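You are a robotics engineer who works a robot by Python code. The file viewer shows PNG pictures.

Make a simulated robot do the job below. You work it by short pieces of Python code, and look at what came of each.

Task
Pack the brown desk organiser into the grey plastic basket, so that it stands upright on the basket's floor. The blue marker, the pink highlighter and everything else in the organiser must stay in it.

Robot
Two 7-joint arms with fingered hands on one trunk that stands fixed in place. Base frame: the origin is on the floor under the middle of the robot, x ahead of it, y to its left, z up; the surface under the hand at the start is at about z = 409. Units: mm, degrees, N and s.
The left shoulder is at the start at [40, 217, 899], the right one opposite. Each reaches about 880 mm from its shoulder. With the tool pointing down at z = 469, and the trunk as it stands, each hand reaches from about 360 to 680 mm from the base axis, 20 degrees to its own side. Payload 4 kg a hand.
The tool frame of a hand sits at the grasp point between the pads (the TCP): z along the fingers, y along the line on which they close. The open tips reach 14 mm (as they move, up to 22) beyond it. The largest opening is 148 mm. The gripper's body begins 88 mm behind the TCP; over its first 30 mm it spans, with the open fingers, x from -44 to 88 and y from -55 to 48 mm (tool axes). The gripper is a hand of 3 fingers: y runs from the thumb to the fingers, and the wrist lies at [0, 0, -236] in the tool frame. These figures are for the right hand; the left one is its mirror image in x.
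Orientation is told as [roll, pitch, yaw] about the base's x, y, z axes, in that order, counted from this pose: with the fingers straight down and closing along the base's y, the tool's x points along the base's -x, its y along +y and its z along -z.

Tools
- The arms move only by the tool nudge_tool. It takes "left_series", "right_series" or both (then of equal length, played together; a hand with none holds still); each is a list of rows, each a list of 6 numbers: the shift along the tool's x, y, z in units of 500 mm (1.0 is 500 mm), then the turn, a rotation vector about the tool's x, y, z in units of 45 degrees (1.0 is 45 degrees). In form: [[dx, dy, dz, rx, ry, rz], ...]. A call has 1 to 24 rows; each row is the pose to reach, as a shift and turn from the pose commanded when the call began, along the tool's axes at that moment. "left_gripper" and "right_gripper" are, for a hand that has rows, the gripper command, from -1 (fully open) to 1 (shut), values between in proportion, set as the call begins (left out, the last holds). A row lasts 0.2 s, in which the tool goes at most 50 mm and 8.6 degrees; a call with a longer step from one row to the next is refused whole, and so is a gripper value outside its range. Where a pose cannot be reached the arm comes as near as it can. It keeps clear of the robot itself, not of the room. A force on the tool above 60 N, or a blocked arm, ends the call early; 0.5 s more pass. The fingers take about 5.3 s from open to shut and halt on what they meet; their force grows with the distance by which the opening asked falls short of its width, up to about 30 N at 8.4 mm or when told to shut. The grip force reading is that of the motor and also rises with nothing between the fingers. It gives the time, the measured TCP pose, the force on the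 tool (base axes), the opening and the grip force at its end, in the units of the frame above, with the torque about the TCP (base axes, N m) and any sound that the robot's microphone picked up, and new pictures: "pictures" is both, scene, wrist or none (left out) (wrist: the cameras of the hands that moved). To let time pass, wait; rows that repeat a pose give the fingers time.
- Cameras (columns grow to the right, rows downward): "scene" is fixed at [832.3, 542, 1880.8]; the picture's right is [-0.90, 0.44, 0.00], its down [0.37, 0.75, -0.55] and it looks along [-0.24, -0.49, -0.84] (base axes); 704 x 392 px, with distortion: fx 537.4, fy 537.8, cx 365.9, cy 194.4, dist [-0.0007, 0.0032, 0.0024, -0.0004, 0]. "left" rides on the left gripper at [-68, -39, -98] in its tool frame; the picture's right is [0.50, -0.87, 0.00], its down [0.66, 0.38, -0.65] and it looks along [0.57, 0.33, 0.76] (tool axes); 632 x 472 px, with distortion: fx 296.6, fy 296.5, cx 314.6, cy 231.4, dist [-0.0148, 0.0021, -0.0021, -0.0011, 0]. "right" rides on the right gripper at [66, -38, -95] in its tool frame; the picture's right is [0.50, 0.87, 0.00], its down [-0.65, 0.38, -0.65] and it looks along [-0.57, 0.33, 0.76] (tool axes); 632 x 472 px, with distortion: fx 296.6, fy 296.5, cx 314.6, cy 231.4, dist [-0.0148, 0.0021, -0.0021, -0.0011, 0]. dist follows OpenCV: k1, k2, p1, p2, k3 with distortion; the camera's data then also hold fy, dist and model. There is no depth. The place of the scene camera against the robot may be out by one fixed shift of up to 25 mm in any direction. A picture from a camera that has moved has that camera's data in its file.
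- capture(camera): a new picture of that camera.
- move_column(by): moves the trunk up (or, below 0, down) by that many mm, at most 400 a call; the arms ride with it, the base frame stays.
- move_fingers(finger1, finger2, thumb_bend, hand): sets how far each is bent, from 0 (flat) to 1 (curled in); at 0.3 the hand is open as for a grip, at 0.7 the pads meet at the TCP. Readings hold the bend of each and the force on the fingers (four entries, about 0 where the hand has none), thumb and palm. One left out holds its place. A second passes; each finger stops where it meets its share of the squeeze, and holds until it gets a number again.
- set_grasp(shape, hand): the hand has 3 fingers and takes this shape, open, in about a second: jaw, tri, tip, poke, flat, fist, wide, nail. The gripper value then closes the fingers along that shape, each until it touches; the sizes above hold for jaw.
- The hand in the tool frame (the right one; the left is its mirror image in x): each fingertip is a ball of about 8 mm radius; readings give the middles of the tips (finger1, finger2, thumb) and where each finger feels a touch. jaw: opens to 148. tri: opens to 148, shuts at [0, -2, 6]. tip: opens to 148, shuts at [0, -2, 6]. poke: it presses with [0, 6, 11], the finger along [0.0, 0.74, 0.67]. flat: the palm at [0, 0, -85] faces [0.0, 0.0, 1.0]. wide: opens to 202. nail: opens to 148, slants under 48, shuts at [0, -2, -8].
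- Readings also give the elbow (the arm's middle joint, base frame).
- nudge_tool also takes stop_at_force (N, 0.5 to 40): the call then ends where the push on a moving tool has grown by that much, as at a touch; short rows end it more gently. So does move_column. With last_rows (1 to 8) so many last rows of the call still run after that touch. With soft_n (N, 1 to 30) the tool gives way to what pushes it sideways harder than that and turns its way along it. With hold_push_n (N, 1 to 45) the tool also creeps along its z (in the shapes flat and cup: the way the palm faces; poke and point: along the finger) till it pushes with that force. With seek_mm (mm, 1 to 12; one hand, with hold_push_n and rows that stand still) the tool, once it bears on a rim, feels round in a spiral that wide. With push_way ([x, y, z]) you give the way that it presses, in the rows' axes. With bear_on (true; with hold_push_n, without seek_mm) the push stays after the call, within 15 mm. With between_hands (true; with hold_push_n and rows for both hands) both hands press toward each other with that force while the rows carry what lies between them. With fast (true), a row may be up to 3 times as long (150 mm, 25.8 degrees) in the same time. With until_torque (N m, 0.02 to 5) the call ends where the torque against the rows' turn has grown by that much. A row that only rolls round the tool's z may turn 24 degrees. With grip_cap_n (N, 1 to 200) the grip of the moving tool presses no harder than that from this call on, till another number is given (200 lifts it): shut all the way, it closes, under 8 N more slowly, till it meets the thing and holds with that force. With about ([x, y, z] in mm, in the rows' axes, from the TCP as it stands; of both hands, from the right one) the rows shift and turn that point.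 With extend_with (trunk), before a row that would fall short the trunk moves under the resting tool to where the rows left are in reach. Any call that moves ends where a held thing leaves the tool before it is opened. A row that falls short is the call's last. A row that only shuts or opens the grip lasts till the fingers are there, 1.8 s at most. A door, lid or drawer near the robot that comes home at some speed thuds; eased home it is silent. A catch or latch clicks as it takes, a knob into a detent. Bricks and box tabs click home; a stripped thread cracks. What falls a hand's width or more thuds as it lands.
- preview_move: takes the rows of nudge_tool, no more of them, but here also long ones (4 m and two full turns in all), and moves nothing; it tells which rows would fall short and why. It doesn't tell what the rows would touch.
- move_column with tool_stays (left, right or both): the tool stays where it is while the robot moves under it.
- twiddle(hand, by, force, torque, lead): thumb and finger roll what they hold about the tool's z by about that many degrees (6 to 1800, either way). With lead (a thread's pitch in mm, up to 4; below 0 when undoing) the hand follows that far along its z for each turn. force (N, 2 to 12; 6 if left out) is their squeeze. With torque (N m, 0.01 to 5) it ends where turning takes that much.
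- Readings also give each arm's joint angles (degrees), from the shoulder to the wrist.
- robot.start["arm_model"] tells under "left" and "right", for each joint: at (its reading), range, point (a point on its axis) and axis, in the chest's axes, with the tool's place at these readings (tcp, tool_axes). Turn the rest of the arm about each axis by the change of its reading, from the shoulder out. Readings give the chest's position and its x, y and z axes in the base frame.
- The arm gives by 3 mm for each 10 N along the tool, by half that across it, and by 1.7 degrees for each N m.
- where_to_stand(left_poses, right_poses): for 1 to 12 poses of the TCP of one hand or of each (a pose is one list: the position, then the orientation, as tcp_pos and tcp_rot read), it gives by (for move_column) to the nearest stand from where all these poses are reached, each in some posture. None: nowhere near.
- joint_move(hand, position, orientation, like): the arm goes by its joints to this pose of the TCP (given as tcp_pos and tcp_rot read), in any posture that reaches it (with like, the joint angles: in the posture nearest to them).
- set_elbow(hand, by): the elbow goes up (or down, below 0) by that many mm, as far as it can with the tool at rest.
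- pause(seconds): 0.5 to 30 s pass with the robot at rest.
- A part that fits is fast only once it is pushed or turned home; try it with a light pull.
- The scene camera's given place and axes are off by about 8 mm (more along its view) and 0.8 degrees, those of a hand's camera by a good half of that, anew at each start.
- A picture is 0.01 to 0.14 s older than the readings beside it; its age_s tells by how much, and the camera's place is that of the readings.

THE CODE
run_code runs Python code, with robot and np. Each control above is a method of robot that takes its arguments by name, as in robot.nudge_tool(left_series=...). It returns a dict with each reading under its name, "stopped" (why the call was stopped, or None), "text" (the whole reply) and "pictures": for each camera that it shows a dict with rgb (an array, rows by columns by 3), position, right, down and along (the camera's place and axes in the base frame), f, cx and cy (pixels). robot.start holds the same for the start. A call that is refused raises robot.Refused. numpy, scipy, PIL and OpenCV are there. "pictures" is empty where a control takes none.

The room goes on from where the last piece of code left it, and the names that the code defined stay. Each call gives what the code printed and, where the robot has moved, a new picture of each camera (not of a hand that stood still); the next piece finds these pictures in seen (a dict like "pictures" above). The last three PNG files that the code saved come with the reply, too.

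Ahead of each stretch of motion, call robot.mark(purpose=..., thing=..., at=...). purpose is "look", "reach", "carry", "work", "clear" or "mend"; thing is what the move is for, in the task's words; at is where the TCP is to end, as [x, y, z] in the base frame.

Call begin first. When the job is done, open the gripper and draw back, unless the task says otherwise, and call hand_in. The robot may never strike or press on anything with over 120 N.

Request:
begin()

```text
The code runs in /workdir/runs/start0.
time_s: 0.0
left_tcp_pos: [312.6, -4.9, 633.9]
left_tcp_rot: [0.1, 0.0, -0.1]
left_wrist_force: [-0.5, 0.4, -0.2]
left_torque: [-0.01, -0.05, -0.01]
left_gripper_width: 148.0
left_gripper_force: 0.1
left_shape: jaw
left_bend: [0.3, 0.3, 0.3]
left_finger forces: [0.0, 0.1, 0.0, 0.0, 0.0, 0.1]
left_fingertips: [[-70.9, 40.6, 5.9], [71.7, 41.2, 5.6], [-0.5, -82.0, 5.8]]
left_joint angles: [93.2, 10.7, -99.1, 126.9, 116.9, -97.6, -124.0]
left_elbow: [402.1, 253.4, 915.2]
right_tcp_pos: [180.2, -582.4, 678.9]
right_tcp_rot: [0.0, 0.0, 0.0]
right_wrist_force: [-0.5, 0.3, -0.1]
right_torque: [-0.01, 0.02, 0.0]
right_gripper_width: 148.0
right_gripper_force: 0.2
right_shape: jaw
right_bend: [0.3, 0.3, 0.3]
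right_finger forces: [0.0, 0.0, 0.2, 0.0, 0.0, 0.0]
right_fingertips: [[71.0, 40.9, 6.4], [-70.6, 40.4, 5.4], [-0.3, -81.0, 5.7]]
right_joint angles: [83.3, 22.1, 83.5, 118.1, 47.1, 125.9, -94.1]
right_elbow: [366.7, -378.8, 865.6]
trunk travel left (down, up): [-70.0, 436.0]
chest position: [4.2, -1.6, 898.6]
chest axes: [[1.0, 0.0002, -0.004], [-0.0002, 1.0, 0.0017], [0.004, -0.0017, 1.0]]
at 0 s; pictures: scene, right, left
```

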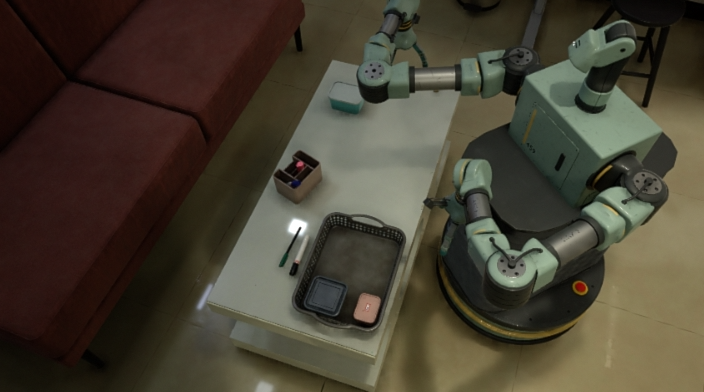

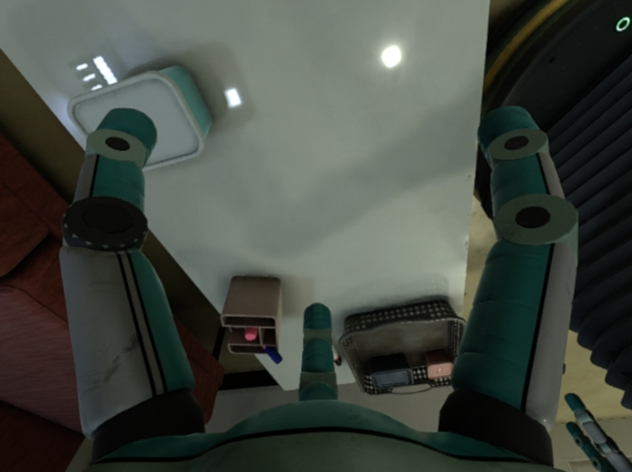

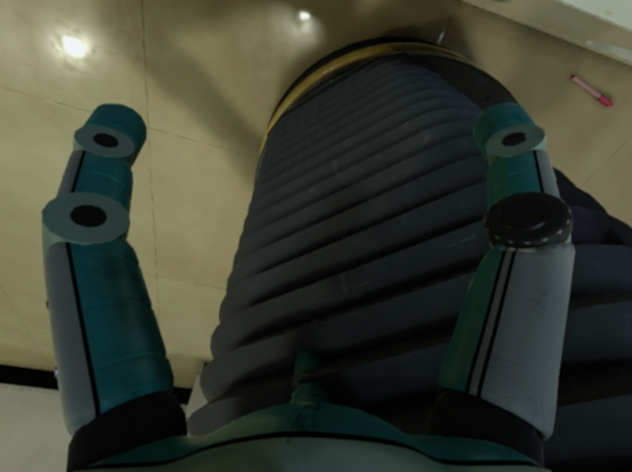

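```python
import numpy as np, cv2
from PIL import Image
st=robot.start
print(st.keys())
for k,p in st['pictures'].items():
    print(k,{a:(b if a!='rgb' else b.shape) for a,b in p.items()})
print(st['arm_model'])
def crop(img,x0,y0,x1,y1,s,name,gain=1.0):
    im=Image.fromarray(np.clip((img[y0:y1,x0:x1].astype(float)/255)**(1/gain)*255,0,255).astype(np.uint8)).resize(((x1-x0)*s,(y1-y0)*s),Image.BICUBIC)
    im.save(name)
crop(st['pictures']['scene']['rgb'],250,130,430,350,5,'a.png',1.4)
crop(st['pictures']['right']['rgb'],200,260,480,420,4,'b.png',1.4)
crop(st['pictures']['scene']['rgb'],0,0,704,392,2,'c.png',1.3)
```

```text
dict_keys(['stopped', 'text', 'time_s', 'left_tcp_pos', 'left_tcp_rot', 'left_wrist_force', 'left_torque', 'left_gripper_width', 'left_gripper_force', 'left_shape', 'left_bend', 'left_finger forces', 'left_fingertips', 'left_joint angles', 'left_elbow', 'right_tcp_pos', 'right_tcp_rot', 'right_wrist_force', 'right_torque', 'right_gripper_width', 'right_gripper_force', 'right_shape', 'right_bend', 'right_finger forces', 'right_fingertips', 'right_joint angles', 'right_elbow', 'trunk travel left (down, up)', 'chest position', 'chest axes', 'pictures', 'arm_model'])
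scene {'position': array([ 832.3,  542. , 1880.8]), 'right': array([-0.8977,  0.4406,  0.    ]), 'down': array([ 0.368 ,  0.7498, -0.5498]), 'along': array([-0.2423, -0.4936, -0.8353]), 'f': 537.4, 'cx': 365.9, 'cy': 194.4, 'fy': 537.8, 'dist': array([-0.0007,  0.0032,  0.0024, -0.0004,  0.    ]), 'model': 'radial', 'age_s': 0.103, 'rgb': (392, 704, 3)}
right {'position': array([ 114.9, -621.5,  774.4]), 'right': array([-5.005e-01,  8.656e-01,  4.000e-04]), 'down': array([0.6553, 0.3787, 0.6537]), 'along': array([ 0.5657,  0.3275, -0.7568]), 'f': 296.6, 'cx': 314.6, 'cy': 231.4, 'fy': 296.5, 'dist': array([-0.0148,  0.0021, -0.0021, -0.0011,  0.    ]), 'model': 'radial', 'age_s': 0.087, 'rgb': (472, 632, 3)}
left {'position': array([380.5, -45.6, 729.9]), 'right': array([-0.5003, -0.8659,  0.0024]), 'down': array([-0.6537,  0.3795,  0.6548]), 'along': array([-0.5679,  0.326 , -0.7559]), 'f': 296.6, 'cx': 314.6, 'cy': 231.4, 'fy': 296.5, 'dist': array([-0.0148,  0.0021, -0.0021, -0.0011,  0.    ]), 'model': 'radial', 'age_s': 0.104, 'rgb': (472, 632, 3)}
{'left': {'at': [93.15, 10.65, -99.14, 126.88, 116.92, -97.63, -124.03], 'range': [[-66.0, 170.0], [-23.0, 147.0], [-147.0, 147.0], [2.0, 144.0], [-164.0, 164.0], [-164.0, 164.0], [-172.0, 172.0]], 'point': [[36.5, 147.9, 0.7], [36.5, 218.1, 0.6], [143.9, 238.4, 6.9], [400.5, 256.5, 17.2], [388.9, 164.5, 2.5], [306.6, -3.1, -26.1], [307.0, -3.2, -81.1]], 'axis': [[0.0, -1.0, 0.0017], [-0.0589, 0.0017, 0.9983], [-0.9811, -0.1849, -0.0576], [0.0289, 0.1544, -0.9876], [0.4355, 0.8873, 0.1515], [-0.4882, 0.7188, 0.4951], [-0.0069, 0.0024, 1.0]], 'slides': [False, False, False, False, False, False, False], 'tcp': [308.2, -3.7, -261.8], 'tool_axes': [[-1.0, -0.0003, -0.0069], [-0.0003, 1.0, -0.0024], [0.0069, -0.0024, -1.0]]},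 'right': {'at': [83.31, 22.11, 83.54, 118.12, 47.07, 125.86, -94.1], 'range': [[-66.0, 170.0], [-23.0, 147.0], [-147.0, 147.0], [2.0, 144.0], [-164.0, 164.0], [-164.0, 164.0], [-172.0, 172.0]], 'point': [[36.4, -144.9, 1.2], [36.4, -215.0, 1.3], [137.3, -256.3, -10.0], [361.9, -380.2, -31.9], [314.5, -459.6, -15.9], [172.7, -579.4, 19.3], [173.1, -579.6, -35.7]], 'axis': [[0.0, -1.0, 0.0017], [-0.1126, -0.0017, -0.9936], [0.9206, -0.3766, -0.1037], [-0.154, -0.1059, -0.9824], [-0.7504, -0.6342, 0.186], [-0.0586, -0.8653, -0.4979], [0.0067, -0.0032, -1.0]], 'slides': [False, False, False, False, False, False, False], 'tcp': [174.3, -580.2, -216.4], 'tool_axes': [[-1.0, 0.0, -0.0067], [0.0001, 1.0, -0.0032], [0.0067, -0.0032, -1.0]]}}
at 0 s; pictures: a.png, b.png, c.png
```

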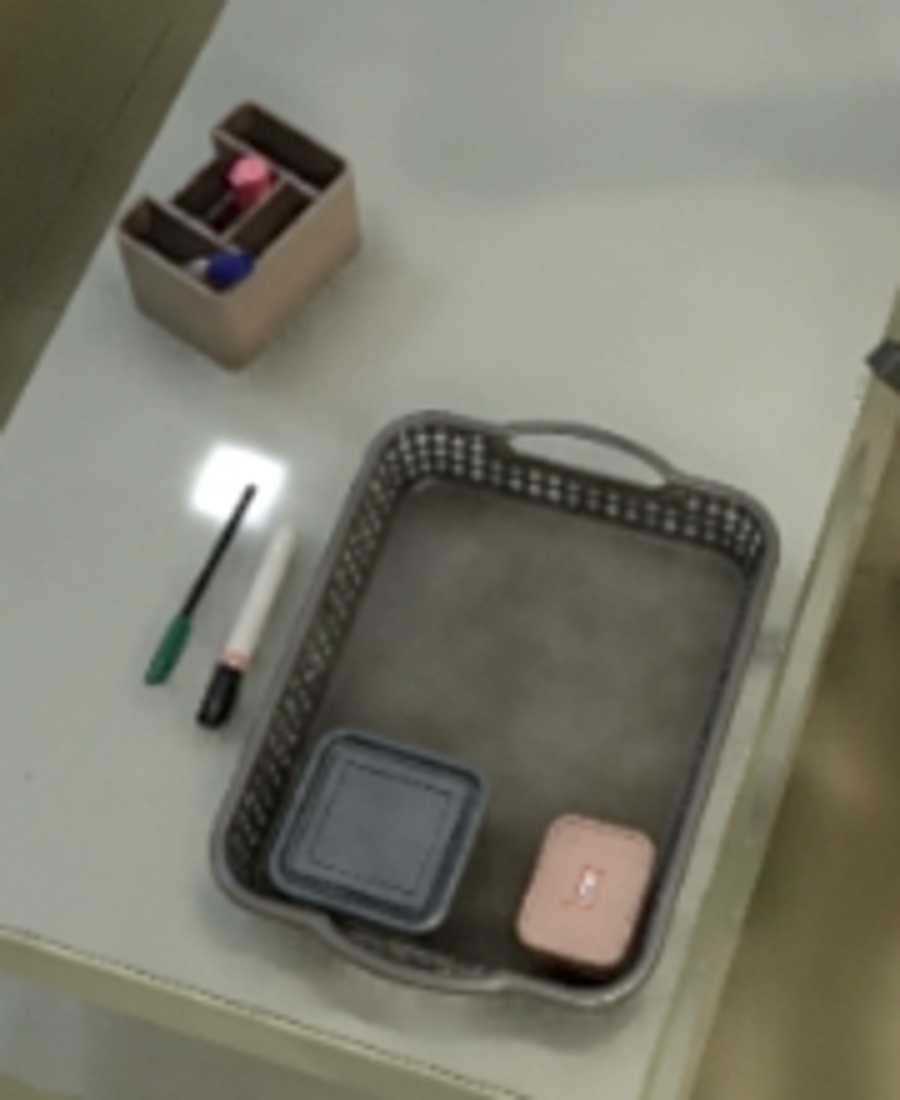

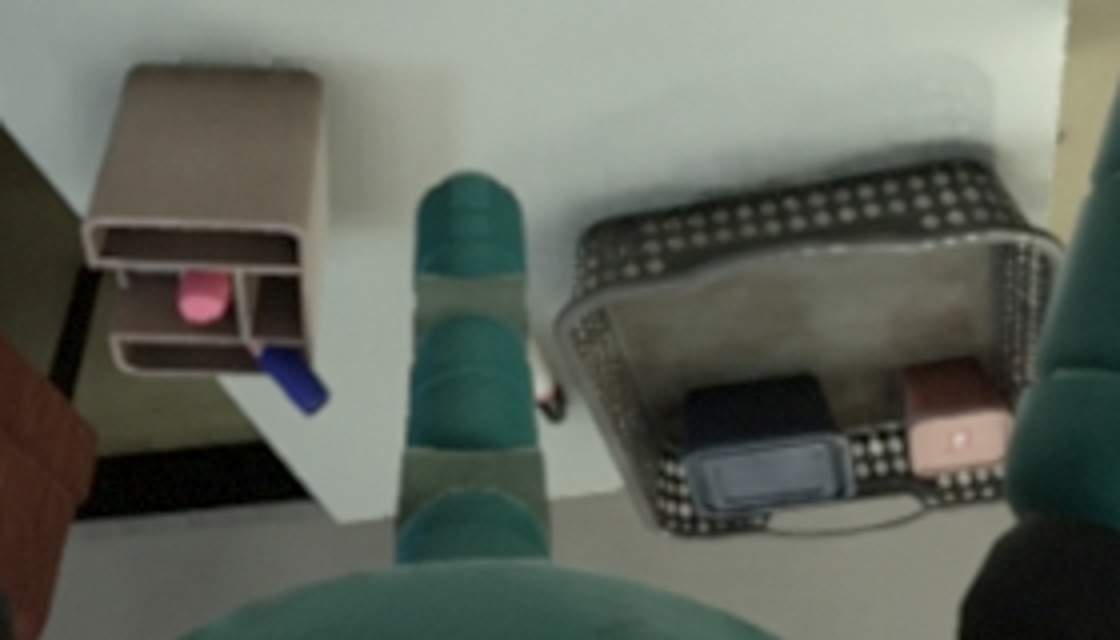

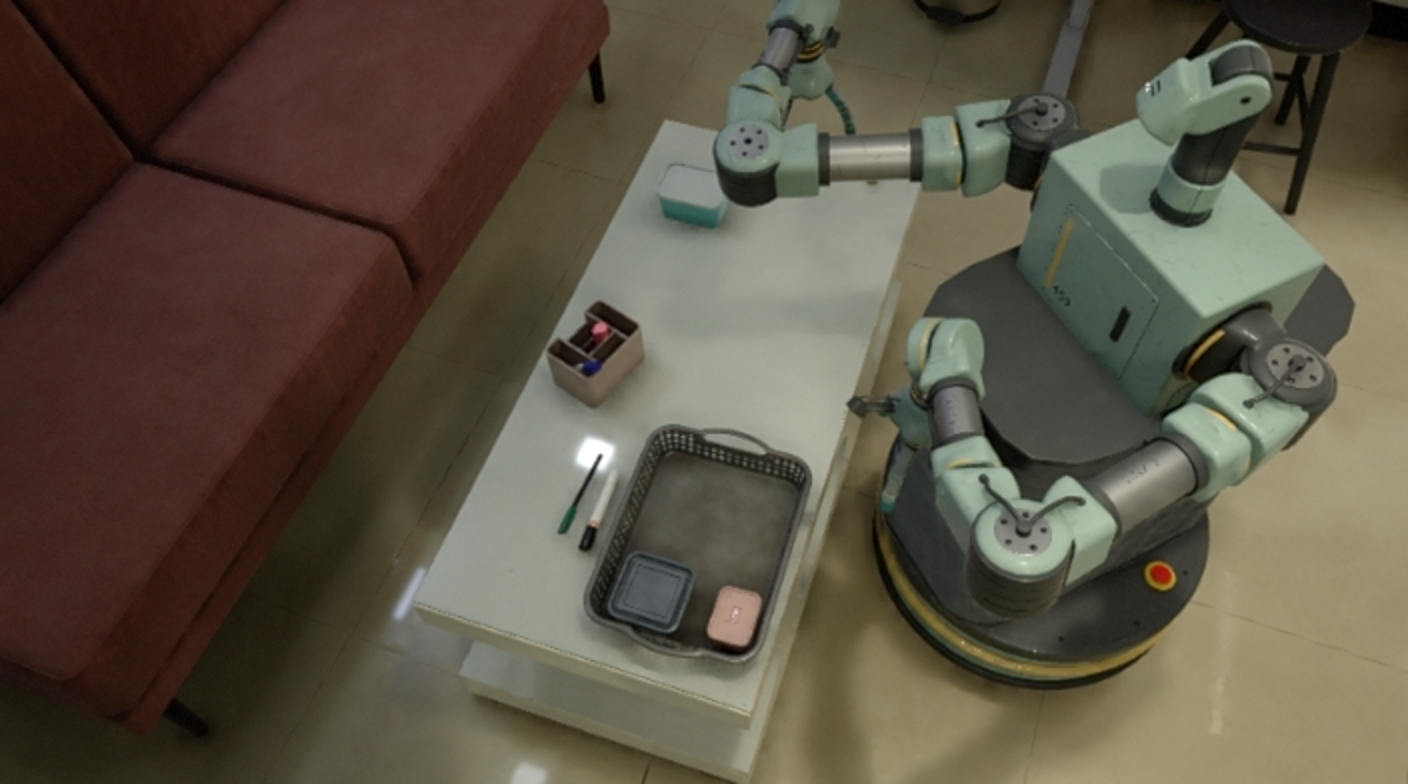

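```python
def ray(p,u,v):
    K=np.array([[p['f'],0,p['cx']],[0,p['fy'],p['cy']],[0,0,1]])
    x,y=cv2.undistortPoints(np.array([[[u,v]]],float),K,np.array(p['dist']))[0,0]
    d=np.array(p['right'])*x+np.array(p['down'])*y+np.array(p['along'])
    return np.array(p['position'],float),d/np.linalg.norm(d)
def onz(p,u,v,z):
    o,d=ray(p,u,v); return o+d*(z-o[2])/d[2]
def proj(p,P):
    P=np.atleast_2d(np.array(P,float))-p['position']
    C=np.stack([P@p['right'],P@p['down'],P@p['along']],1)
    K=np.array([[p['f'],0,p['cx']],[0,p['fy'],p['cy']],[0,0,1]])
    return cv2.projectPoints(C,np.zeros(3),np.zeros(3),K,np.array(p['dist']))[0][:,0]
def tri(*obs):
    A=np.zeros((3,3));b=np.zeros(3);rs=[]
    for p,u,v in obs:
        o,d=ray(p,u,v);M=np.eye(3)-np.outer(d,d);A+=M;b+=M@o;rs.append((o,M))
    X=np.linalg.solve(A,b)
    return X.round(1),[round(float(np.linalg.norm(M@(X-o))),1) for o,M in rs]
np.set_printoptions(suppress=True,precision=2)
S0=st['pictures']['scene'];R0=st['pictures']['right'];L0=st['pictures']['left']
a=lambda x,y:(250+(x+.5)/5-.5,130+(y+.5)/5-.5)
b=lambda x,y:(200+(x+.5)/4-.5,260+(y+.5)/4-.5)
pts={'org far-right-out':((245,100),(84,222)),'org near right':((352,162),(308,220)),'org near left':((222,296),(312,372)),'org far left':((117,231),(118,373)),'pink':((250,168),(204,305)),'blue':((245,265),(315,402)),'pinkbox':((587,887),(961,438)),'greybox':((380,830),(765,472))}
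for k,(s,r) in pts.items(): print(k,tri((S0,*a(*s)),(R0,*b(*r))))
for k,uv in {'org bottom near left':(235,367),'org bottom near right':(360,245),'org bottom far left':(135,305)}.items(): print(k,onz(S0,*a(*uv),409))
for uv in [(415/2,603/2),(750/2,712/2),(667/2,121/2),(918/2,192/2)]: print('table',onz(S0,*uv,409))
print(onz(R0,*b(338,522),409), tri((S0,415/2,603/2),(R0,*b(338,522))))
for uv in [(410,410),(785,500),(630,1010),(205,890)]: print('basket rim',onz(S0,*a(*uv),409+90))
for uv in [(415,480),(745,560),(320,720)]: print('basket floor',onz(S0,*a(*uv),412))
```

```text
org far-right-out (array([ 552.7, -539. ,  494.5]), [6.7, 6.7])
org near right (array([ 509.7, -460.2,  492.9]), [4.9, 4.9])
org near left (array([ 624.4, -402.4,  492.6]), [6.5, 6.5])
org far left (array([ 666.2, -481.9,  493.3]), [10.0, 10.0])
pink (array([ 572.7, -477.6,  504.5]), [5.8, 5.8])
blue (array([ 607.2, -404.9,  514.4]), [8.4, 8.4])
pinkbox (array([589. ,  26.7, 443.8]), [12.0, 12.0])
greybox (array([679.4, -56.1, 447.2]), [12.3, 12.3])
org bottom near left [ 621.85 -396.89  409.  ]
org bottom near right [ 510.47 -449.76  409.  ]
org bottom far left [ 662.75 -470.89  409.  ]
table [ 980.4  -197.21  409.  ]
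table [615.73 157.47 409.  ]
table [ 242.18 -948.86  409.  ]
table [-100.39 -569.35  409.  ]
[ 992.32 -221.49  409.  ] (array([ 987.8, -211.7,  403.2]), [12.1, 12.1])
basket rim [ 551.6  -264.44  499.  ]
basket rim [ 378.39 -110.14  499.  ]
basket rim [598.82 124.47 499.  ]
basket rim [775.1 -36.  499. ]
basket floor [ 552.22 -266.64  412.  ]
basket floor [ 392.36 -124.7   412.  ]
basket floor [ 670.56 -141.22  412.  ]
at 0 s; pictures: none, as the robot has not moved
```

```python
from scipy.spatial.transform import Rotation as Rot
R00=np.diag([-1.,1,-1])
def Rm(rpy): return Rot.from_euler('xyz',rpy,degrees=True).as_matrix()@R00
def rpy_of(R): return Rot.from_matrix(R@R00).as_euler('xyz',degrees=True)
Rt=Rm(st['right_tcp_rot']);pt=np.array(st['right_tcp_pos'])
for nm,uv,xo in [('tip',(125,122),0),('j3',(116,144),9),('j2',(105,217),11),('prox',(150,400),11),('prox in',(192,385),11),('prox out',(88,425),11)]:
    o,d=ray(R0,*uv);o=Rt.T@(o-pt);d=Rt.T@d
    print(nm,o+d*(xo-o[0])/d[0])
# average several stills
ims=[robot.capture(camera='scene') for i in range(6)]
print(ims[0].keys())
av=np.mean([i['pictures']['scene']['rgb'] for i in ims],0)
crop(av,265,140,335,210,14,'a.png',1.7)
ims=[robot.capture(camera='right') for i in range(6)]
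avr=np.mean([i['pictures']['right']['rgb'] for i in ims],0)
crop(avr,205,265,305,375,9,'b.png',1.7)
for yaw in (-63,-153,117,27):
    print(yaw,robot.where_to_stand(right_poses=[[580,-475,465,0,0,yaw],[580,-475,580,0,0,yaw],[530,-140,470,0,0,yaw+18]])['text'])
```

```text
tip [  0.   -76.35   5.65]
j3 [  9.   -68.17 -20.05]
j2 [ 11.   -57.71 -47.39]
prox [ 11.   -36.39 -78.6 ]
prox in [ 11.   -31.05 -75.31]
prox out [ 11.   -42.65 -82.88]
dict_keys(['stopped', 'text', 'taken', 'pictures'])
-63 by: None
-153 by: None
117 by: None
27 by: None
at 0 s; pictures: scene, a.png, b.png
```

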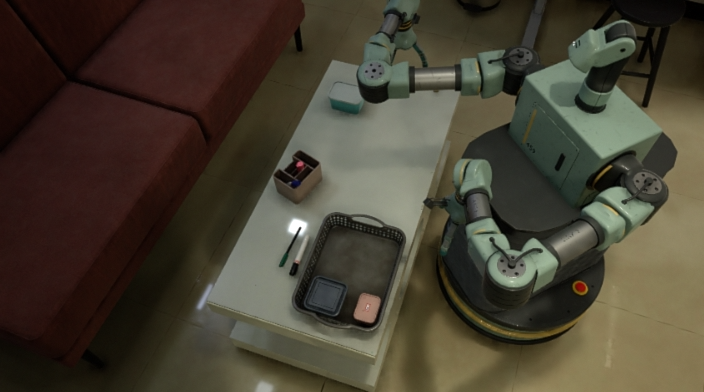

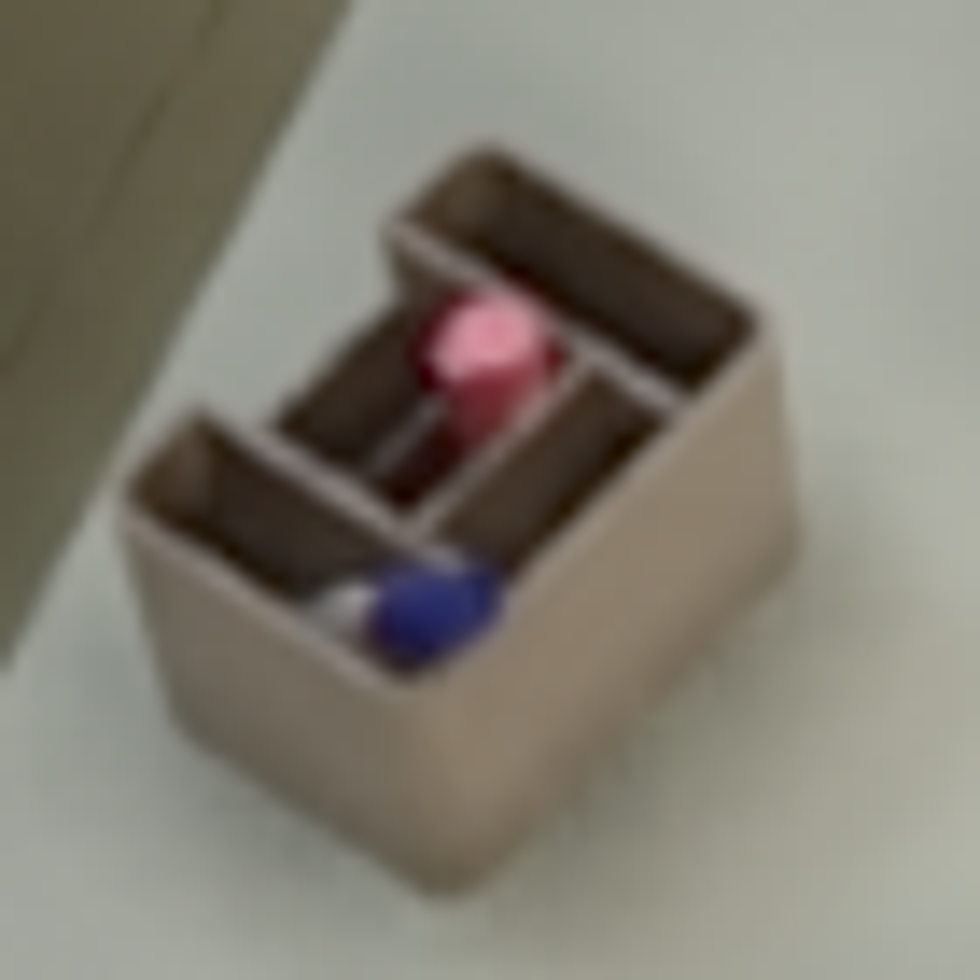

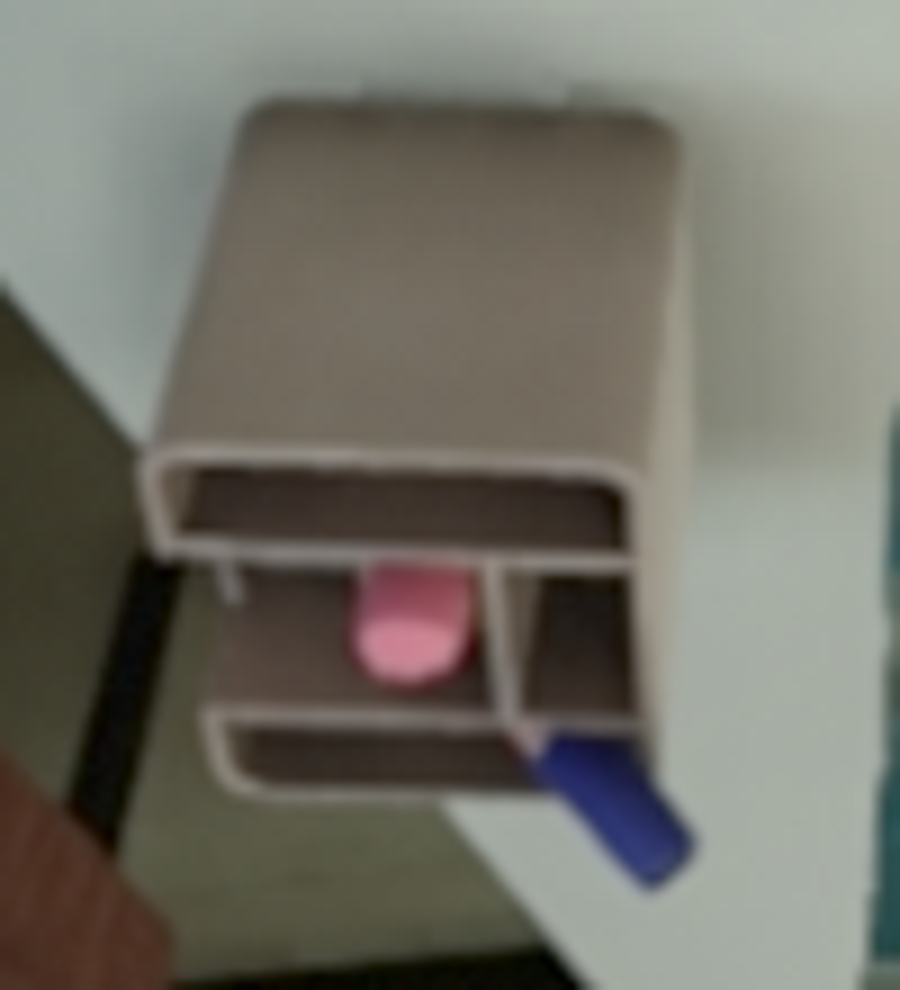

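```python
from scipy.optimize import least_squares
AM=st['arm_model']['right']
def fk(q,chest=np.array(st['chest position']),cax=np.array(st['chest axes']).T,full=False):
    R=np.eye(3);t=np.zeros(3);P=[]
    for i in range(7):
        ax=np.array(AM['axis'][i]);p=np.array(AM['point'][i])
        P.append(chest+cax@(R@p+t))
        Ri=Rot.from_rotvec(ax/np.linalg.norm(ax)*np.radians(q[i]-AM['at'][i])).as_matrix()
        t=R@(p-Ri@p)+t;R=R@Ri
    out=chest+cax@(R@np.array(AM['tcp'])+t),cax@R@np.array(AM['tool_axes']).T
    return out+(np.array(P),) if full else out
print(fk(AM['at'],full=True))
P=np.array(AM['point']);print(np.linalg.norm(P[3]-P[1]),np.linalg.norm(P[5]-P[3]))
for e in (2,10,20,30,40,50,60):
    q=np.array(AM['at']);q[3]=e;Pq=fk(q,full=True)[2];print(e,np.linalg.norm(Pq[5]-Pq[1]))
for pose in ([580,-475,465,0,0,-63],[580,-475,500,0,0,-63],[580,-475,580,0,0,-63],[560,-480,470,0,0,-63],[535,-495,470,0,0,-63],[530,-140,470,0,0,-45]):
    print(pose,robot.where_to_stand(right_poses=[pose])['text'])
sa=lambda x,y:(265+(x+.5)/14-.5,140+(y+.5)/14-.5)
rb=lambda x,y:(205+(x+.5)/9-.5,265+(y+.5)/9-.5)
for z in (409,):
    print([onz(R0,*rb(*uv),z) for uv in [(245,100),(685,118)]])
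for z in (485,490,495):
    print(z,[onz(R0,*rb(*uv),z) for uv in [(135,445),(640,465),(655,800),(215,795),(155,548),(205,712)]])
    print(z,[onz(S0,*sa(*uv),z) for uv in [(480,135),(780,315),(405,700),(110,497),(385,228),(195,405)]])
for z in (440,450,460,470): print(z,[onz(S0,*sa(*uv),z) for uv in [(398,298),(270,420)]],onz(R0,*rb(228,580),z))
```

```text
(array([ 177.75, -581.4 ,  680.52]), array([[-1., -0.,  0.],
       [-0.,  1., -0.],
       [-0., -0., -1.]]), array([[  40.63, -146.49,  899.41],
       [  40.65, -216.59,  899.39],
       [ 141.51, -257.86,  887.62],
       [ 366.05, -381.67,  864.61],
       [ 318.73, -461.11,  880.66],
       [ 177.09, -581.  ,  916.22],
       [ 177.27, -581.1 ,  861.22]]))
366.5290302281662 279.46148214020474
2 644.09791497556
10 645.9783580607182
20 643.9840667395811
30 637.1789315580364
40 625.6176923555867
50 609.3936441255983
60 588.6384055901719
[580, -475, 465, 0, 0, -63] by: None
[580, -475, 500, 0, 0, -63] by: None
[580, -475, 580, 0, 0, -63] by: 0.0
[560, -480, 470, 0, 0, -63] by: None
[535, -495, 470, 0, 0, -63] by: 0.0
[530, -140, 470, 0, 0, -45] by: 0.0
[array([ 560.53, -542.64,  409.  ]), array([ 519.76, -460.99,  409.  ])]
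485 [array([ 573.63, -543.15,  485.  ]), array([ 531.54, -457.61,  485.  ]), array([ 650.31, -398.29,  485.  ]), array([ 697.78, -484.22,  485.  ]), array([ 606.38, -528.37,  485.  ]), array([ 663.47, -498.37,  485.  ])]
485 [array([ 547.14, -540.14,  485.  ]), array([ 504.85, -460.55,  485.  ]), array([ 622.74, -399.06,  485.  ]), array([ 662.19, -480.41,  485.  ]), array([ 577.43, -524.4 ,  485.  ]), array([ 635.53, -496.13,  485.  ])]
490 [array([ 565.7, -544.5,  490. ]), array([ 524.34, -460.44,  490.  ]), array([ 641.06, -402.15,  490.  ]), array([ 687.71, -486.59,  490.  ]), array([ 597.89, -529.98,  490.  ]), array([ 653.99, -500.5 ,  490.  ])]
490 [array([ 548.17, -536.26,  490.  ]), array([ 506.02, -456.96,  490.  ]), array([ 623.49, -395.69,  490.  ]), array([ 662.8 , -476.75,  490.  ]), array([ 578.34, -520.58,  490.  ]), array([ 636.24, -492.41,  490.  ])]
495 [array([ 557.77, -545.85,  495.  ]), array([ 517.14, -463.27,  495.  ]), array([ 631.81, -406.01,  495.  ]), array([ 677.64, -488.96,  495.  ]), array([ 589.4 , -531.58,  495.  ]), array([ 644.51, -502.63,  495.  ])]
495 [array([ 549.19, -532.39,  495.  ]), array([ 507.2 , -453.37,  495.  ]), array([ 624.24, -392.32,  495.  ]), array([ 663.41, -473.09,  495.  ]), array([ 579.25, -516.76,  495.  ]), array([ 636.94, -488.69,  495.  ])]
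440 [array([ 574.25, -537.83,  440.  ]), array([ 614.85, -517.66,  440.  ])] [ 687.44 -494.82  440.  ]
450 [array([ 576.04, -530.33,  450.  ]), array([ 616.36, -510.3 ,  450.  ])] [ 670.32 -498.61  450.  ]
460 [array([ 577.83, -522.84,  460.  ]), array([ 617.87, -502.95,  460.  ])] [ 653.2  -502.39  460.  ]
470 [array([ 579.62, -515.34,  470.  ]), array([ 619.38, -495.6 ,  470.  ])] [ 636.08 -506.18  470.  ]
at 0 s; pictures: scene
```

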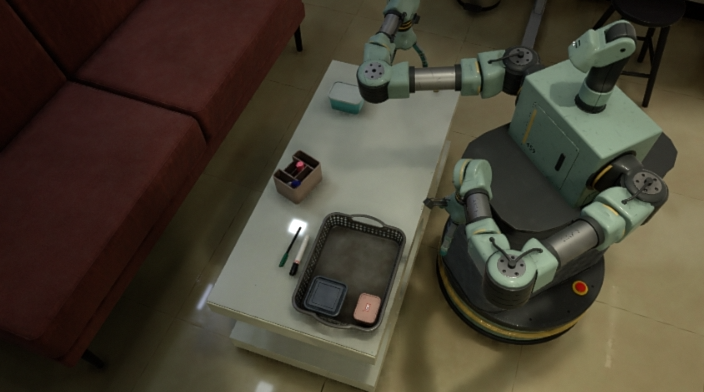

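```python
from scipy.spatial.transform import Slerp
cur={'p':np.array(st['right_tcp_pos'],float),'R':Rm(st['right_tcp_rot'])}
def rows_for(poses,p0=None,R0_=None):
    p0=cur['p'] if p0 is None else p0;Rc=cur['R'] if R0_ is None else R0_
    return [list(map(float,np.r_[Rc.T@(np.array(p)-p0)/500,Rot.from_matrix(Rc.T@R).as_rotvec(degrees=True)/45])) for p,R in poses]
def dirv(a): return np.array([np.cos(np.radians(a)),np.sin(np.radians(a)),0])
def graspR(ang,tilt,tdir=None):
    # ang: direction of the long axis; wrist leans by tilt toward direction tdir
    tdir=ang+90 if tdir is None else tdir
    return Rot.from_rotvec(np.cross([0,0,1],dirv(tdir))*np.radians(tilt)).as_matrix()@Rm([0,0,ang-180])
for tilt in (0,4,7,10):
  for z in (480,545):
    Rg=graspR(26.7,tilt)
    poses=[([400,-560,660],Rm([0,0,-75])),([605,-497,600],Rg),([607,-500,z],Rg)]
    w=np.array([607,-500,z])-236*Rg[:,2]
    print(tilt,z,round(np.linalg.norm(w-[40.6,-216.6,899.4])),robot.preview_move(right_series=rows_for(poses))['text'])
for nm,uv,z in [('grey top',(330,727),447),('grey top',(492,768),447),('grey top',(440,935),447),('pink top',(555,810),444),('pink top',(660,830),444),('floor',(410,475),412),('floor',(750,555),412)]: print(nm,onz(S0,*a(*uv),z))
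print(tri((S0,*a(405,418)),(R0,*b(562,312))),tri((S0,*a(765,510)),(R0,*b(1050,240))),tri((S0,*a(222,885)),(R0,*b(665,532))))
```

```text
0 480 659 right hand would fall short: row 3 (row 3: joint 7 at its end (1 is at the shoulder); short by 50.0 mm and 0.0 degrees; the last pose is in reach with the trunk moved by -50.0 mm; with extend_with the robot looks for a place from which the rows are in reach)
right fingertips at the last pose, as now bent (base frame): [[688.0, -504.0, 474.0], [561.0, -568.0, 475.0], [569.0, -426.0, 474.0]]
0 545 644 every row is in reach
right fingertips at the last pose, as now bent (base frame): [[688.0, -504.0, 539.0], [561.0, -568.0, 540.0], [569.0, -426.0, 539.0]]
4 480 647 right hand would fall short: row 3 (row 3: joint 7 at its end (1 is at the shoulder); short by 27.0 mm and 0.0 degrees; another posture of the arm reaches the last pose; with extend_with the robot looks for a place from which the rows are in reach)
right fingertips at the last pose, as now bent (base frame): [[688.0, -505.0, 477.0], [561.0, -568.0, 477.0], [569.0, -427.0, 469.0]]
4 545 632 every row is in reach
right fingertips at the last pose, as now bent (base frame): [[688.0, -504.0, 542.0], [561.0, -568.0, 542.0], [569.0, -427.0, 534.0]]
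7 480 638 right hand would fall short: row 3 (row 3: joint 7 at its end (1 is at the shoulder); short by 16.0 mm and 0.0 degrees; another posture of the arm reaches the last pose; with extend_with the robot looks for a place from which the rows are in reach)
right fingertips at the last pose, as now bent (base frame): [[688.0, -505.0, 480.0], [561.0, -568.0, 480.0], [569.0, -427.0, 464.0]]
7 545 622 every row is in reach
right fingertips at the last pose, as now bent (base frame): [[688.0, -505.0, 545.0], [561.0, -568.0, 545.0], [570.0, -427.0, 529.0]]
10 480 629 right hand would fall short: row 3 (row 3: joint 7 at its end (1 is at the shoulder); short by 8.0 mm and 0.0 degrees; another posture of the arm reaches the last pose; with extend_with the robot looks for a place from which the rows are in reach)
right fingertips at the last pose, as now bent (base frame): [[688.0, -505.0, 482.0], [561.0, -568.0, 482.0], [570.0, -428.0, 460.0]]
10 545 613 every row is in reach
right fingertips at the last pose, as now bent (base frame): [[688.0, -505.0, 547.0], [561.0, -568.0, 547.0], [570.0, -428.0, 525.0]]
grey top [ 670.93 -118.3   447.  ]
grey top [597.34 -53.53 447.  ]
grey top [665.59  24.23 447.  ]
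pink top [575.49 -15.47 444.  ]
pink top [527.13  21.81 444.  ]
floor [ 553.56 -271.35  412.  ]
floor [ 387.94 -126.42  412.  ]
(array([ 556.8, -293. ,  461.4]), [12.5, 12.5]) (array([ 389.9, -131. ,  464.1]), [10.2, 10.2]) (array([773.1, -64.8, 453.4]), [14.1, 14.1])
at 0 s; pictures: scene
```

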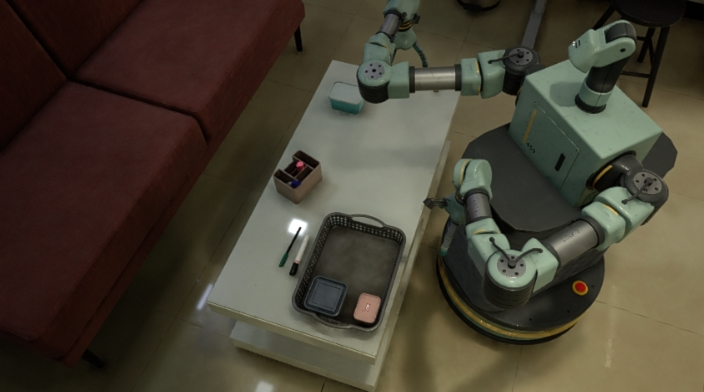

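```python
rng=np.array(AM['range'])
def ik(p,R,q0,dz=0,elz=None):
    ch=np.array(st['chest position'])+[0,0,dz]
    def f(q):
        pp,RR,P=fk(q,chest=ch,full=True)
        r=np.r_[pp-p,3*Rot.from_matrix(RR@R.T).as_rotvec(degrees=True),0.01*(q-q0)]
        if elz is not None: r=np.r_[r,0.1*(P[3][2]-ch[2]-elz)]
        return r
    s=least_squares(f,q0)
    return s.x,np.linalg.norm(s.fun[:6]),fk(s.x,chest=ch,full=True)[2][3]
for dz in (0,-65):
  for tilt in (0,4,7):
    q=np.array(AM['at'])
    Rg=graspR(26.7,tilt);sl=Slerp([0,1],Rot.from_matrix([cur['R'],Rg]))
    for t in np.linspace(0,1,8): q,e,el=ik(cur['p']*(1-t)+t*np.array([607,-500,600]),sl(t).as_matrix(),q,dz)
    print(dz,tilt,'hover',q.round(),round(e,1),el.round())
    for z in (560,520,480): q,e,el=ik(np.array([607,-500,z]),Rg,q,dz)
    print('     grasp',q.round(),round(e,1),el.round())
    for elz in (-120,-80,-40,0):
        q2,e,el=ik(np.array([607,-500,480]),Rg,q,dz,elz);print('        ',elz,q2.round(),round(e,1),el.round())
    q2,e,el=ik(np.array([580,-300,570]),graspR(37,tilt),q,dz)
    q2,e,el=ik(np.array([550,-170,483]),graspR(47,tilt),q2,dz);print('     place',q2.round(),round(e,1),el.round())
```

```text
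0 0 hover [ 73.  18.  43.  31.   6. 238.  68.] 0.0 [ 374. -347.  819.]
     grasp [ 68.  23.  37.  11.   1. 268.  61.] 8.1 [ 355. -374.  796.]
         -120 [ 67.  23.  28.  12.  11. 267.  62.] 8.2 [ 355. -372.  792.]
         -80 [ 68.  24.  22.   9.  15. 269.  63.] 8.2 [ 356. -376.  801.]
         -40 [ 69.  25.  12.   6.  24. 271.  63.] 8.5 [ 358. -376.  810.]
         0 [ 70.  25.  10.   3.  24. 273.  62.] 9.1 [ 360. -377.  817.]
     place [ 92.   5.  23. -56. -23. 310.  81.] 0.0 [ 403. -257.  940.]
0 4 hover [ 69.  14.  42.  42.   6. 236.  67.] 0.0 [ 375. -325.  794.]
     grasp [ 67.  22.  33.  11.   2. 270.  62.] 0.6 [ 357. -369.  794.]
         -120 [ 65.  22.  24.  15.  13. 266.  64.] 0.9 [ 355. -365.  783.]
         -80 [ 70.  24.  16.   5.  15. 274.  63.] 1.1 [ 360. -373.  811.]
         -40 [ 72.  25.   9.  -1.  20. 278.  62.] 2.6 [ 364. -373.  825.]
         0 [ 74.  25.   8.  -4.  19. 281.  61.] 3.9 [ 366. -373.  834.]
     place [ 44. -30.  39.  81.  -6. 239.  57.] 0.0 [283. -50. 681.]
0 7 hover [ 66.  12.  41.  47.   6. 236.  66.] 0.0 [ 373. -312.  779.]
     grasp [ 60.  17.  34.  29.   5. 261.  63.] 0.0 [ 351. -340.  750.]
         -120 [ 69.  12.  78.  29. -44. 273.  49.] 0.0 [ 371. -319.  777.]
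         -80 [ 79.  13. 122.  29. -95. 290.  43.] 0.1 [ 381. -325.  816.]
         -40 [ 75.  24.   8.  -8.  14. 286.  61.] 0.6 [ 369. -371.  845.]
         0 [ 76.  24.   6. -11.  15. 288.  60.] 2.0 [ 370. -370.  850.]
     place [ 40. -29.  32.  83.  -3. 238.  60.] 0.0 [272. -55. 665.]
-65 0 hover [ 80.  15.  52.  34.  -4. 231.  68.] 0.0 [ 385. -336.  793.]
     grasp [ 72.  20.  46.  19.  -4. 253.  64.] 0.0 [ 366. -363.  749.]
         -120 [ 67.  24.  14.  24.  33. 247.  73.] 1.4 [ 356. -372.  732.]
         -80 [ 73.  19.  57.  19. -16. 256.  61.] 0.1 [ 368. -361.  753.]
         -40 [ 77.  26.  24.   2.  10. 264.  66.] 0.2 [ 362. -387.  791.]
         0 [ 80.  26.   7.  -3.  25. 268.  64.] 1.9 [ 367. -381.  805.]
     place [ 55. -33.  49.  83. -11. 229.  56.] 0.0 [311. -34. 668.]
-65 4 hover [ 77.  12.  50.  44.  -3. 230.  66.] 0.0 [ 389. -313.  772.]
     grasp [ 66.  15.  46.  35.  -1. 248.  62.] 0.0 [ 368. -329.  713.]
         -120 [ 66.  14.  46.  35.  -2. 248.  62.] 0.0 [ 368. -329.  714.]
         -80 [ 76.  10.  84.  35. -47. 264.  47.] 0.0 [ 386. -309.  753.]
         -40 [ 85.  12. 116.  35. -86. 279.  42.] 0.0 [ 391. -316.  792.]
         0 [  93.   20.  156.   36. -137.  293.   48.] 0.2 [ 382. -351.  828.]
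     place [ 51. -34.  42.  86.  -8. 230.  57.] 0.0 [298. -31. 651.]
-65 7 hover [ 75.  10.  48.  49.  -3. 230.  64.] 0.0 [ 390. -299.  759.]
     grasp [ 64.  12.  45.  42.  -1. 247.  61.] 0.0 [ 366. -314.  696.]
         -120 [ 68.   9.  60.  42. -19. 254.  53.] 0.0 [ 377. -299.  713.]
         -80 [ 77.   6.  87.  42. -52. 269.  42.] 0.0 [ 391. -286.  753.]
         -40 [ 85.   8. 112.  42. -83. 283.  37.] 0.0 [ 397. -293.  792.]
         0 [  93.   14.  141.   42. -121.  296.   40.] 0.1 [ 392. -320.  831.]
     place [ 48. -34.  38.  88.  -8. 231.  57.] 0.0 [289. -29. 641.]
at 0 s; pictures: none, as the robot has not moved
```

```python
def ik(p,R,q0,dz=0,elz=None):
    ch=np.array(st['chest position'])+[0,0,dz]
    q0=np.clip(q0,rng[:,0]+.5,rng[:,1]-.5)
    def f(q):
        pp,RR,P=fk(q,chest=ch,full=True)
        r=np.r_[pp-p,3*Rot.from_matrix(RR@R.T).as_rotvec(degrees=True),0.03*(q-q0)]
        if elz is not None: r=np.r_[r,0.1*(P[3][2]-ch[2]-elz)]
        return r
    s=least_squares(lambda d:f(q0+d),np.zeros(7),bounds=(rng[:,0]-q0,rng[:,1]-q0))
    return q0+s.x,np.linalg.norm(s.fun[:6]),fk(q0+s.x,chest=ch,full=True)[2][3]
def track(q,a_,b_,dz,n=12):
    sl=Slerp([0,1],Rot.from_matrix([a_[1],b_[1]]))
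    for t in np.linspace(0,1,n): q,e,el=ik(np.array(a_[0])*(1-t)+t*np.array(b_[0]),sl(t).as_matrix(),q,dz)
    return q,e,el
for dz in (-65,):
  for tilt in (0,4,7):
    Rg=graspR(26.7,tilt)
    q,e,el=track(np.array(AM['at']),(cur['p']+[0,0,dz],cur['R']),([607,-500,600],Rg),dz,25)
    print(dz,tilt,'hover',q.round(),round(e,1),el.round())
    q,e,el=track(q,([607,-500,600],Rg),([607,-500,480],Rg),dz)
    print('     grasp',q.round(),round(e,1),el.round())
    for elz in (-150,-120,-80,-40):
        q2,e,el=ik(np.array([607,-500,480]),Rg,q,dz,elz);print('        ',elz,q2.round(),round(e,1),el.round())
    q2,e,el=track(q,([607,-500,480],Rg),([550,-170,570],graspR(47,tilt)),dz)
    q2,e,el=track(q2,([550,-170,570],graspR(47,tilt)),([550,-170,483],graspR(47,tilt)),dz);print('     place',q2.round(),round(e,1),el.round())
```

```text
-65 0 hover [ 77.  18.  37.  34.  96. 135. 156.] 0.0 [ 379. -348.  782.]
     grasp [ 73.  17.  62.  24.  93. 105. 172.] 1.7 [ 371. -348.  746.]
         -150 [ 68.  19.  38.  28. 115. 113. 172.] 3.1 [ 363. -353.  727.]
         -120 [ 70.  18.  47.  26. 106. 110. 172.] 2.2 [ 367. -351.  736.]
         -80 [ 74.  16.  68.  24.  88. 104. 172.] 1.7 [ 373. -347.  750.]
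         -40 [ 78.  15.  87.  26.  71.  98. 172.] 2.4 [ 378. -340.  761.]
     place [ 45. -21.  23.  83.  71. 164. 128.] 0.0 [304. -96. 610.]
-65 4 hover [ 73.  16.  33.  44.  96. 139. 152.] 0.0 [ 378. -335.  755.]
     grasp [ 65.  16.  40.  35. 111. 114. 170.] 0.0 [ 364. -335.  709.]
         -150 [ 63.  18.  28.  36. 121. 117. 172.] 0.7 [ 357. -346.  701.]
         -120 [ 66.  15.  44.  35. 107. 112. 169.] 0.0 [ 367. -331.  713.]
         -80 [ 75.  10.  80.  35.  78.  98. 169.] 0.1 [ 384. -311.  748.]
         -40 [ 82.  10. 103.  36.  59.  86. 172.] 0.5 [ 391. -310.  777.]
     place [ 42. -19.  16.  86.  74. 164. 131.] 0.0 [ 294. -103.  594.]
-65 7 hover [ 70.  15.  30.  49.  96. 141. 151.] 0.0 [ 376. -328.  738.]
     grasp [ 62.  14.  37.  42. 112. 116. 169.] 0.0 [ 360. -323.  690.]
         -150 [ 60.  16.  31.  42. 118. 118. 170.] 0.1 [ 355. -332.  686.]
         -120 [ 67.   9.  58.  42.  95. 107. 166.] 0.1 [ 375. -301.  711.]
         -80 [ 76.   6.  84.  42.  76.  93. 167.] 0.0 [ 390. -287.  748.]
         -40 [ 84.   7. 107.  42.  58.  80. 172.] 0.1 [ 396. -290.  785.]
     place [ 40. -18.  11.  88.  77. 164. 135.] 0.0 [ 286. -112.  584.]
at 0 s; pictures: none, as the robot has not moved
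```

```python
def graspR(ang,tilt,toff=110):
    return Rot.from_rotvec(np.cross([0,0,1],dirv(ang+toff))*np.radians(tilt)).as_matrix()@Rm([0,0,ang-60])
for dz in (-65,):
  for tilt in (0,3,5):
    Rg=graspR(26.7,tilt)
    q,e,el=track(np.array(AM['at']),(cur['p']+[0,0,dz],cur['R']),([607,-500,570],Rg),dz,15)
    print(dz,tilt,'hover',q.round(),round(e,1),el.round())
    q,e,el=track(q,([607,-500,570],Rg),([607,-500,478],Rg),dz,6)
    print('     grasp',q.round(),round(e,1),el.round())
    q2,e,el=ik(np.array([550,-170,483]),graspR(47,tilt),q,dz,-100);print('     place',q2.round(),round(e,1),el.round())
def overlay(p,img,box,s,name,lines=(),balls=(),gain=1.6):
    x0,y0,x1,y1=box
    im=np.clip((img[y0:y1,x0:x1].astype(float)/255)**(1/gain)*255,0,255).astype(np.uint8)
    im=np.ascontiguousarray(cv2.resize(im,None,fx=s,fy=s,interpolation=cv2.INTER_CUBIC))
    T=lambda uv:((uv-[x0,y0]+.5)*s-.5).round().astype(np.int32)
    for L,c in lines: cv2.polylines(im,[T(proj(p,L))],False,c,1,cv2.LINE_AA)
    for C,r,c in balls:
        d=np.array(C)-p['position'];D=np.linalg.norm(d);d/=D;u=np.cross(d,[1,.3,0]);u/=np.linalg.norm(u);v=np.cross(d,u)
        t=np.linspace(0,2*np.pi,40)[:,None]
        cv2.polylines(im,[T(proj(p,C+r*(u*np.cos(t)+v*np.sin(t))))],False,c,1,cv2.LINE_AA)
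    Image.fromarray(im).save(name)
tips0=np.array([[71,41,6],[-71,41,6],[0,-82,6.]])
overlay(R0,avr,(40,80,600,420),3,'a.png',balls=[(pt+Rt@t,8,(255,0,0)) for t in tips0])
print(Rt.T@(R0['position']-pt))
```

```text
-65 0 hover [ 75.  18.  41.  33.  97. 129.  39.] 0.1 [ 377. -345.  768.]
     grasp [ 72.  20.  47.  18. 108. 106.  57.] 0.1 [ 365. -364.  750.]
     place [ 78.  -6.  90.   2.  48. 119.  67.] 70.8 [ 399. -208.  756.]
-65 3 hover [ 71.  15.  39.  42.  98. 132.  35.] 0.0 [ 377. -332.  745.]
     grasp [ 66.  16.  45.  34. 109. 112.  49.] 0.0 [ 366. -336.  714.]
     place [ 44. -23.  24.  86.  76. 156.  14.] 1.7 [298. -85. 609.]
-65 5 hover [ 69.  14.  38.  47.  98. 133.  34.] 0.0 [ 376. -324.  732.]
     grasp [ 64.  14.  43.  40. 109. 114.  47.] 0.0 [ 363. -326.  699.]
     place [ 50.  20. -42.  88. 164. 146.  85.] 1.4 [ 323. -322.  626.]
[ 65.3 -39.1 -95.5]
at 0 s; pictures: a.png
```

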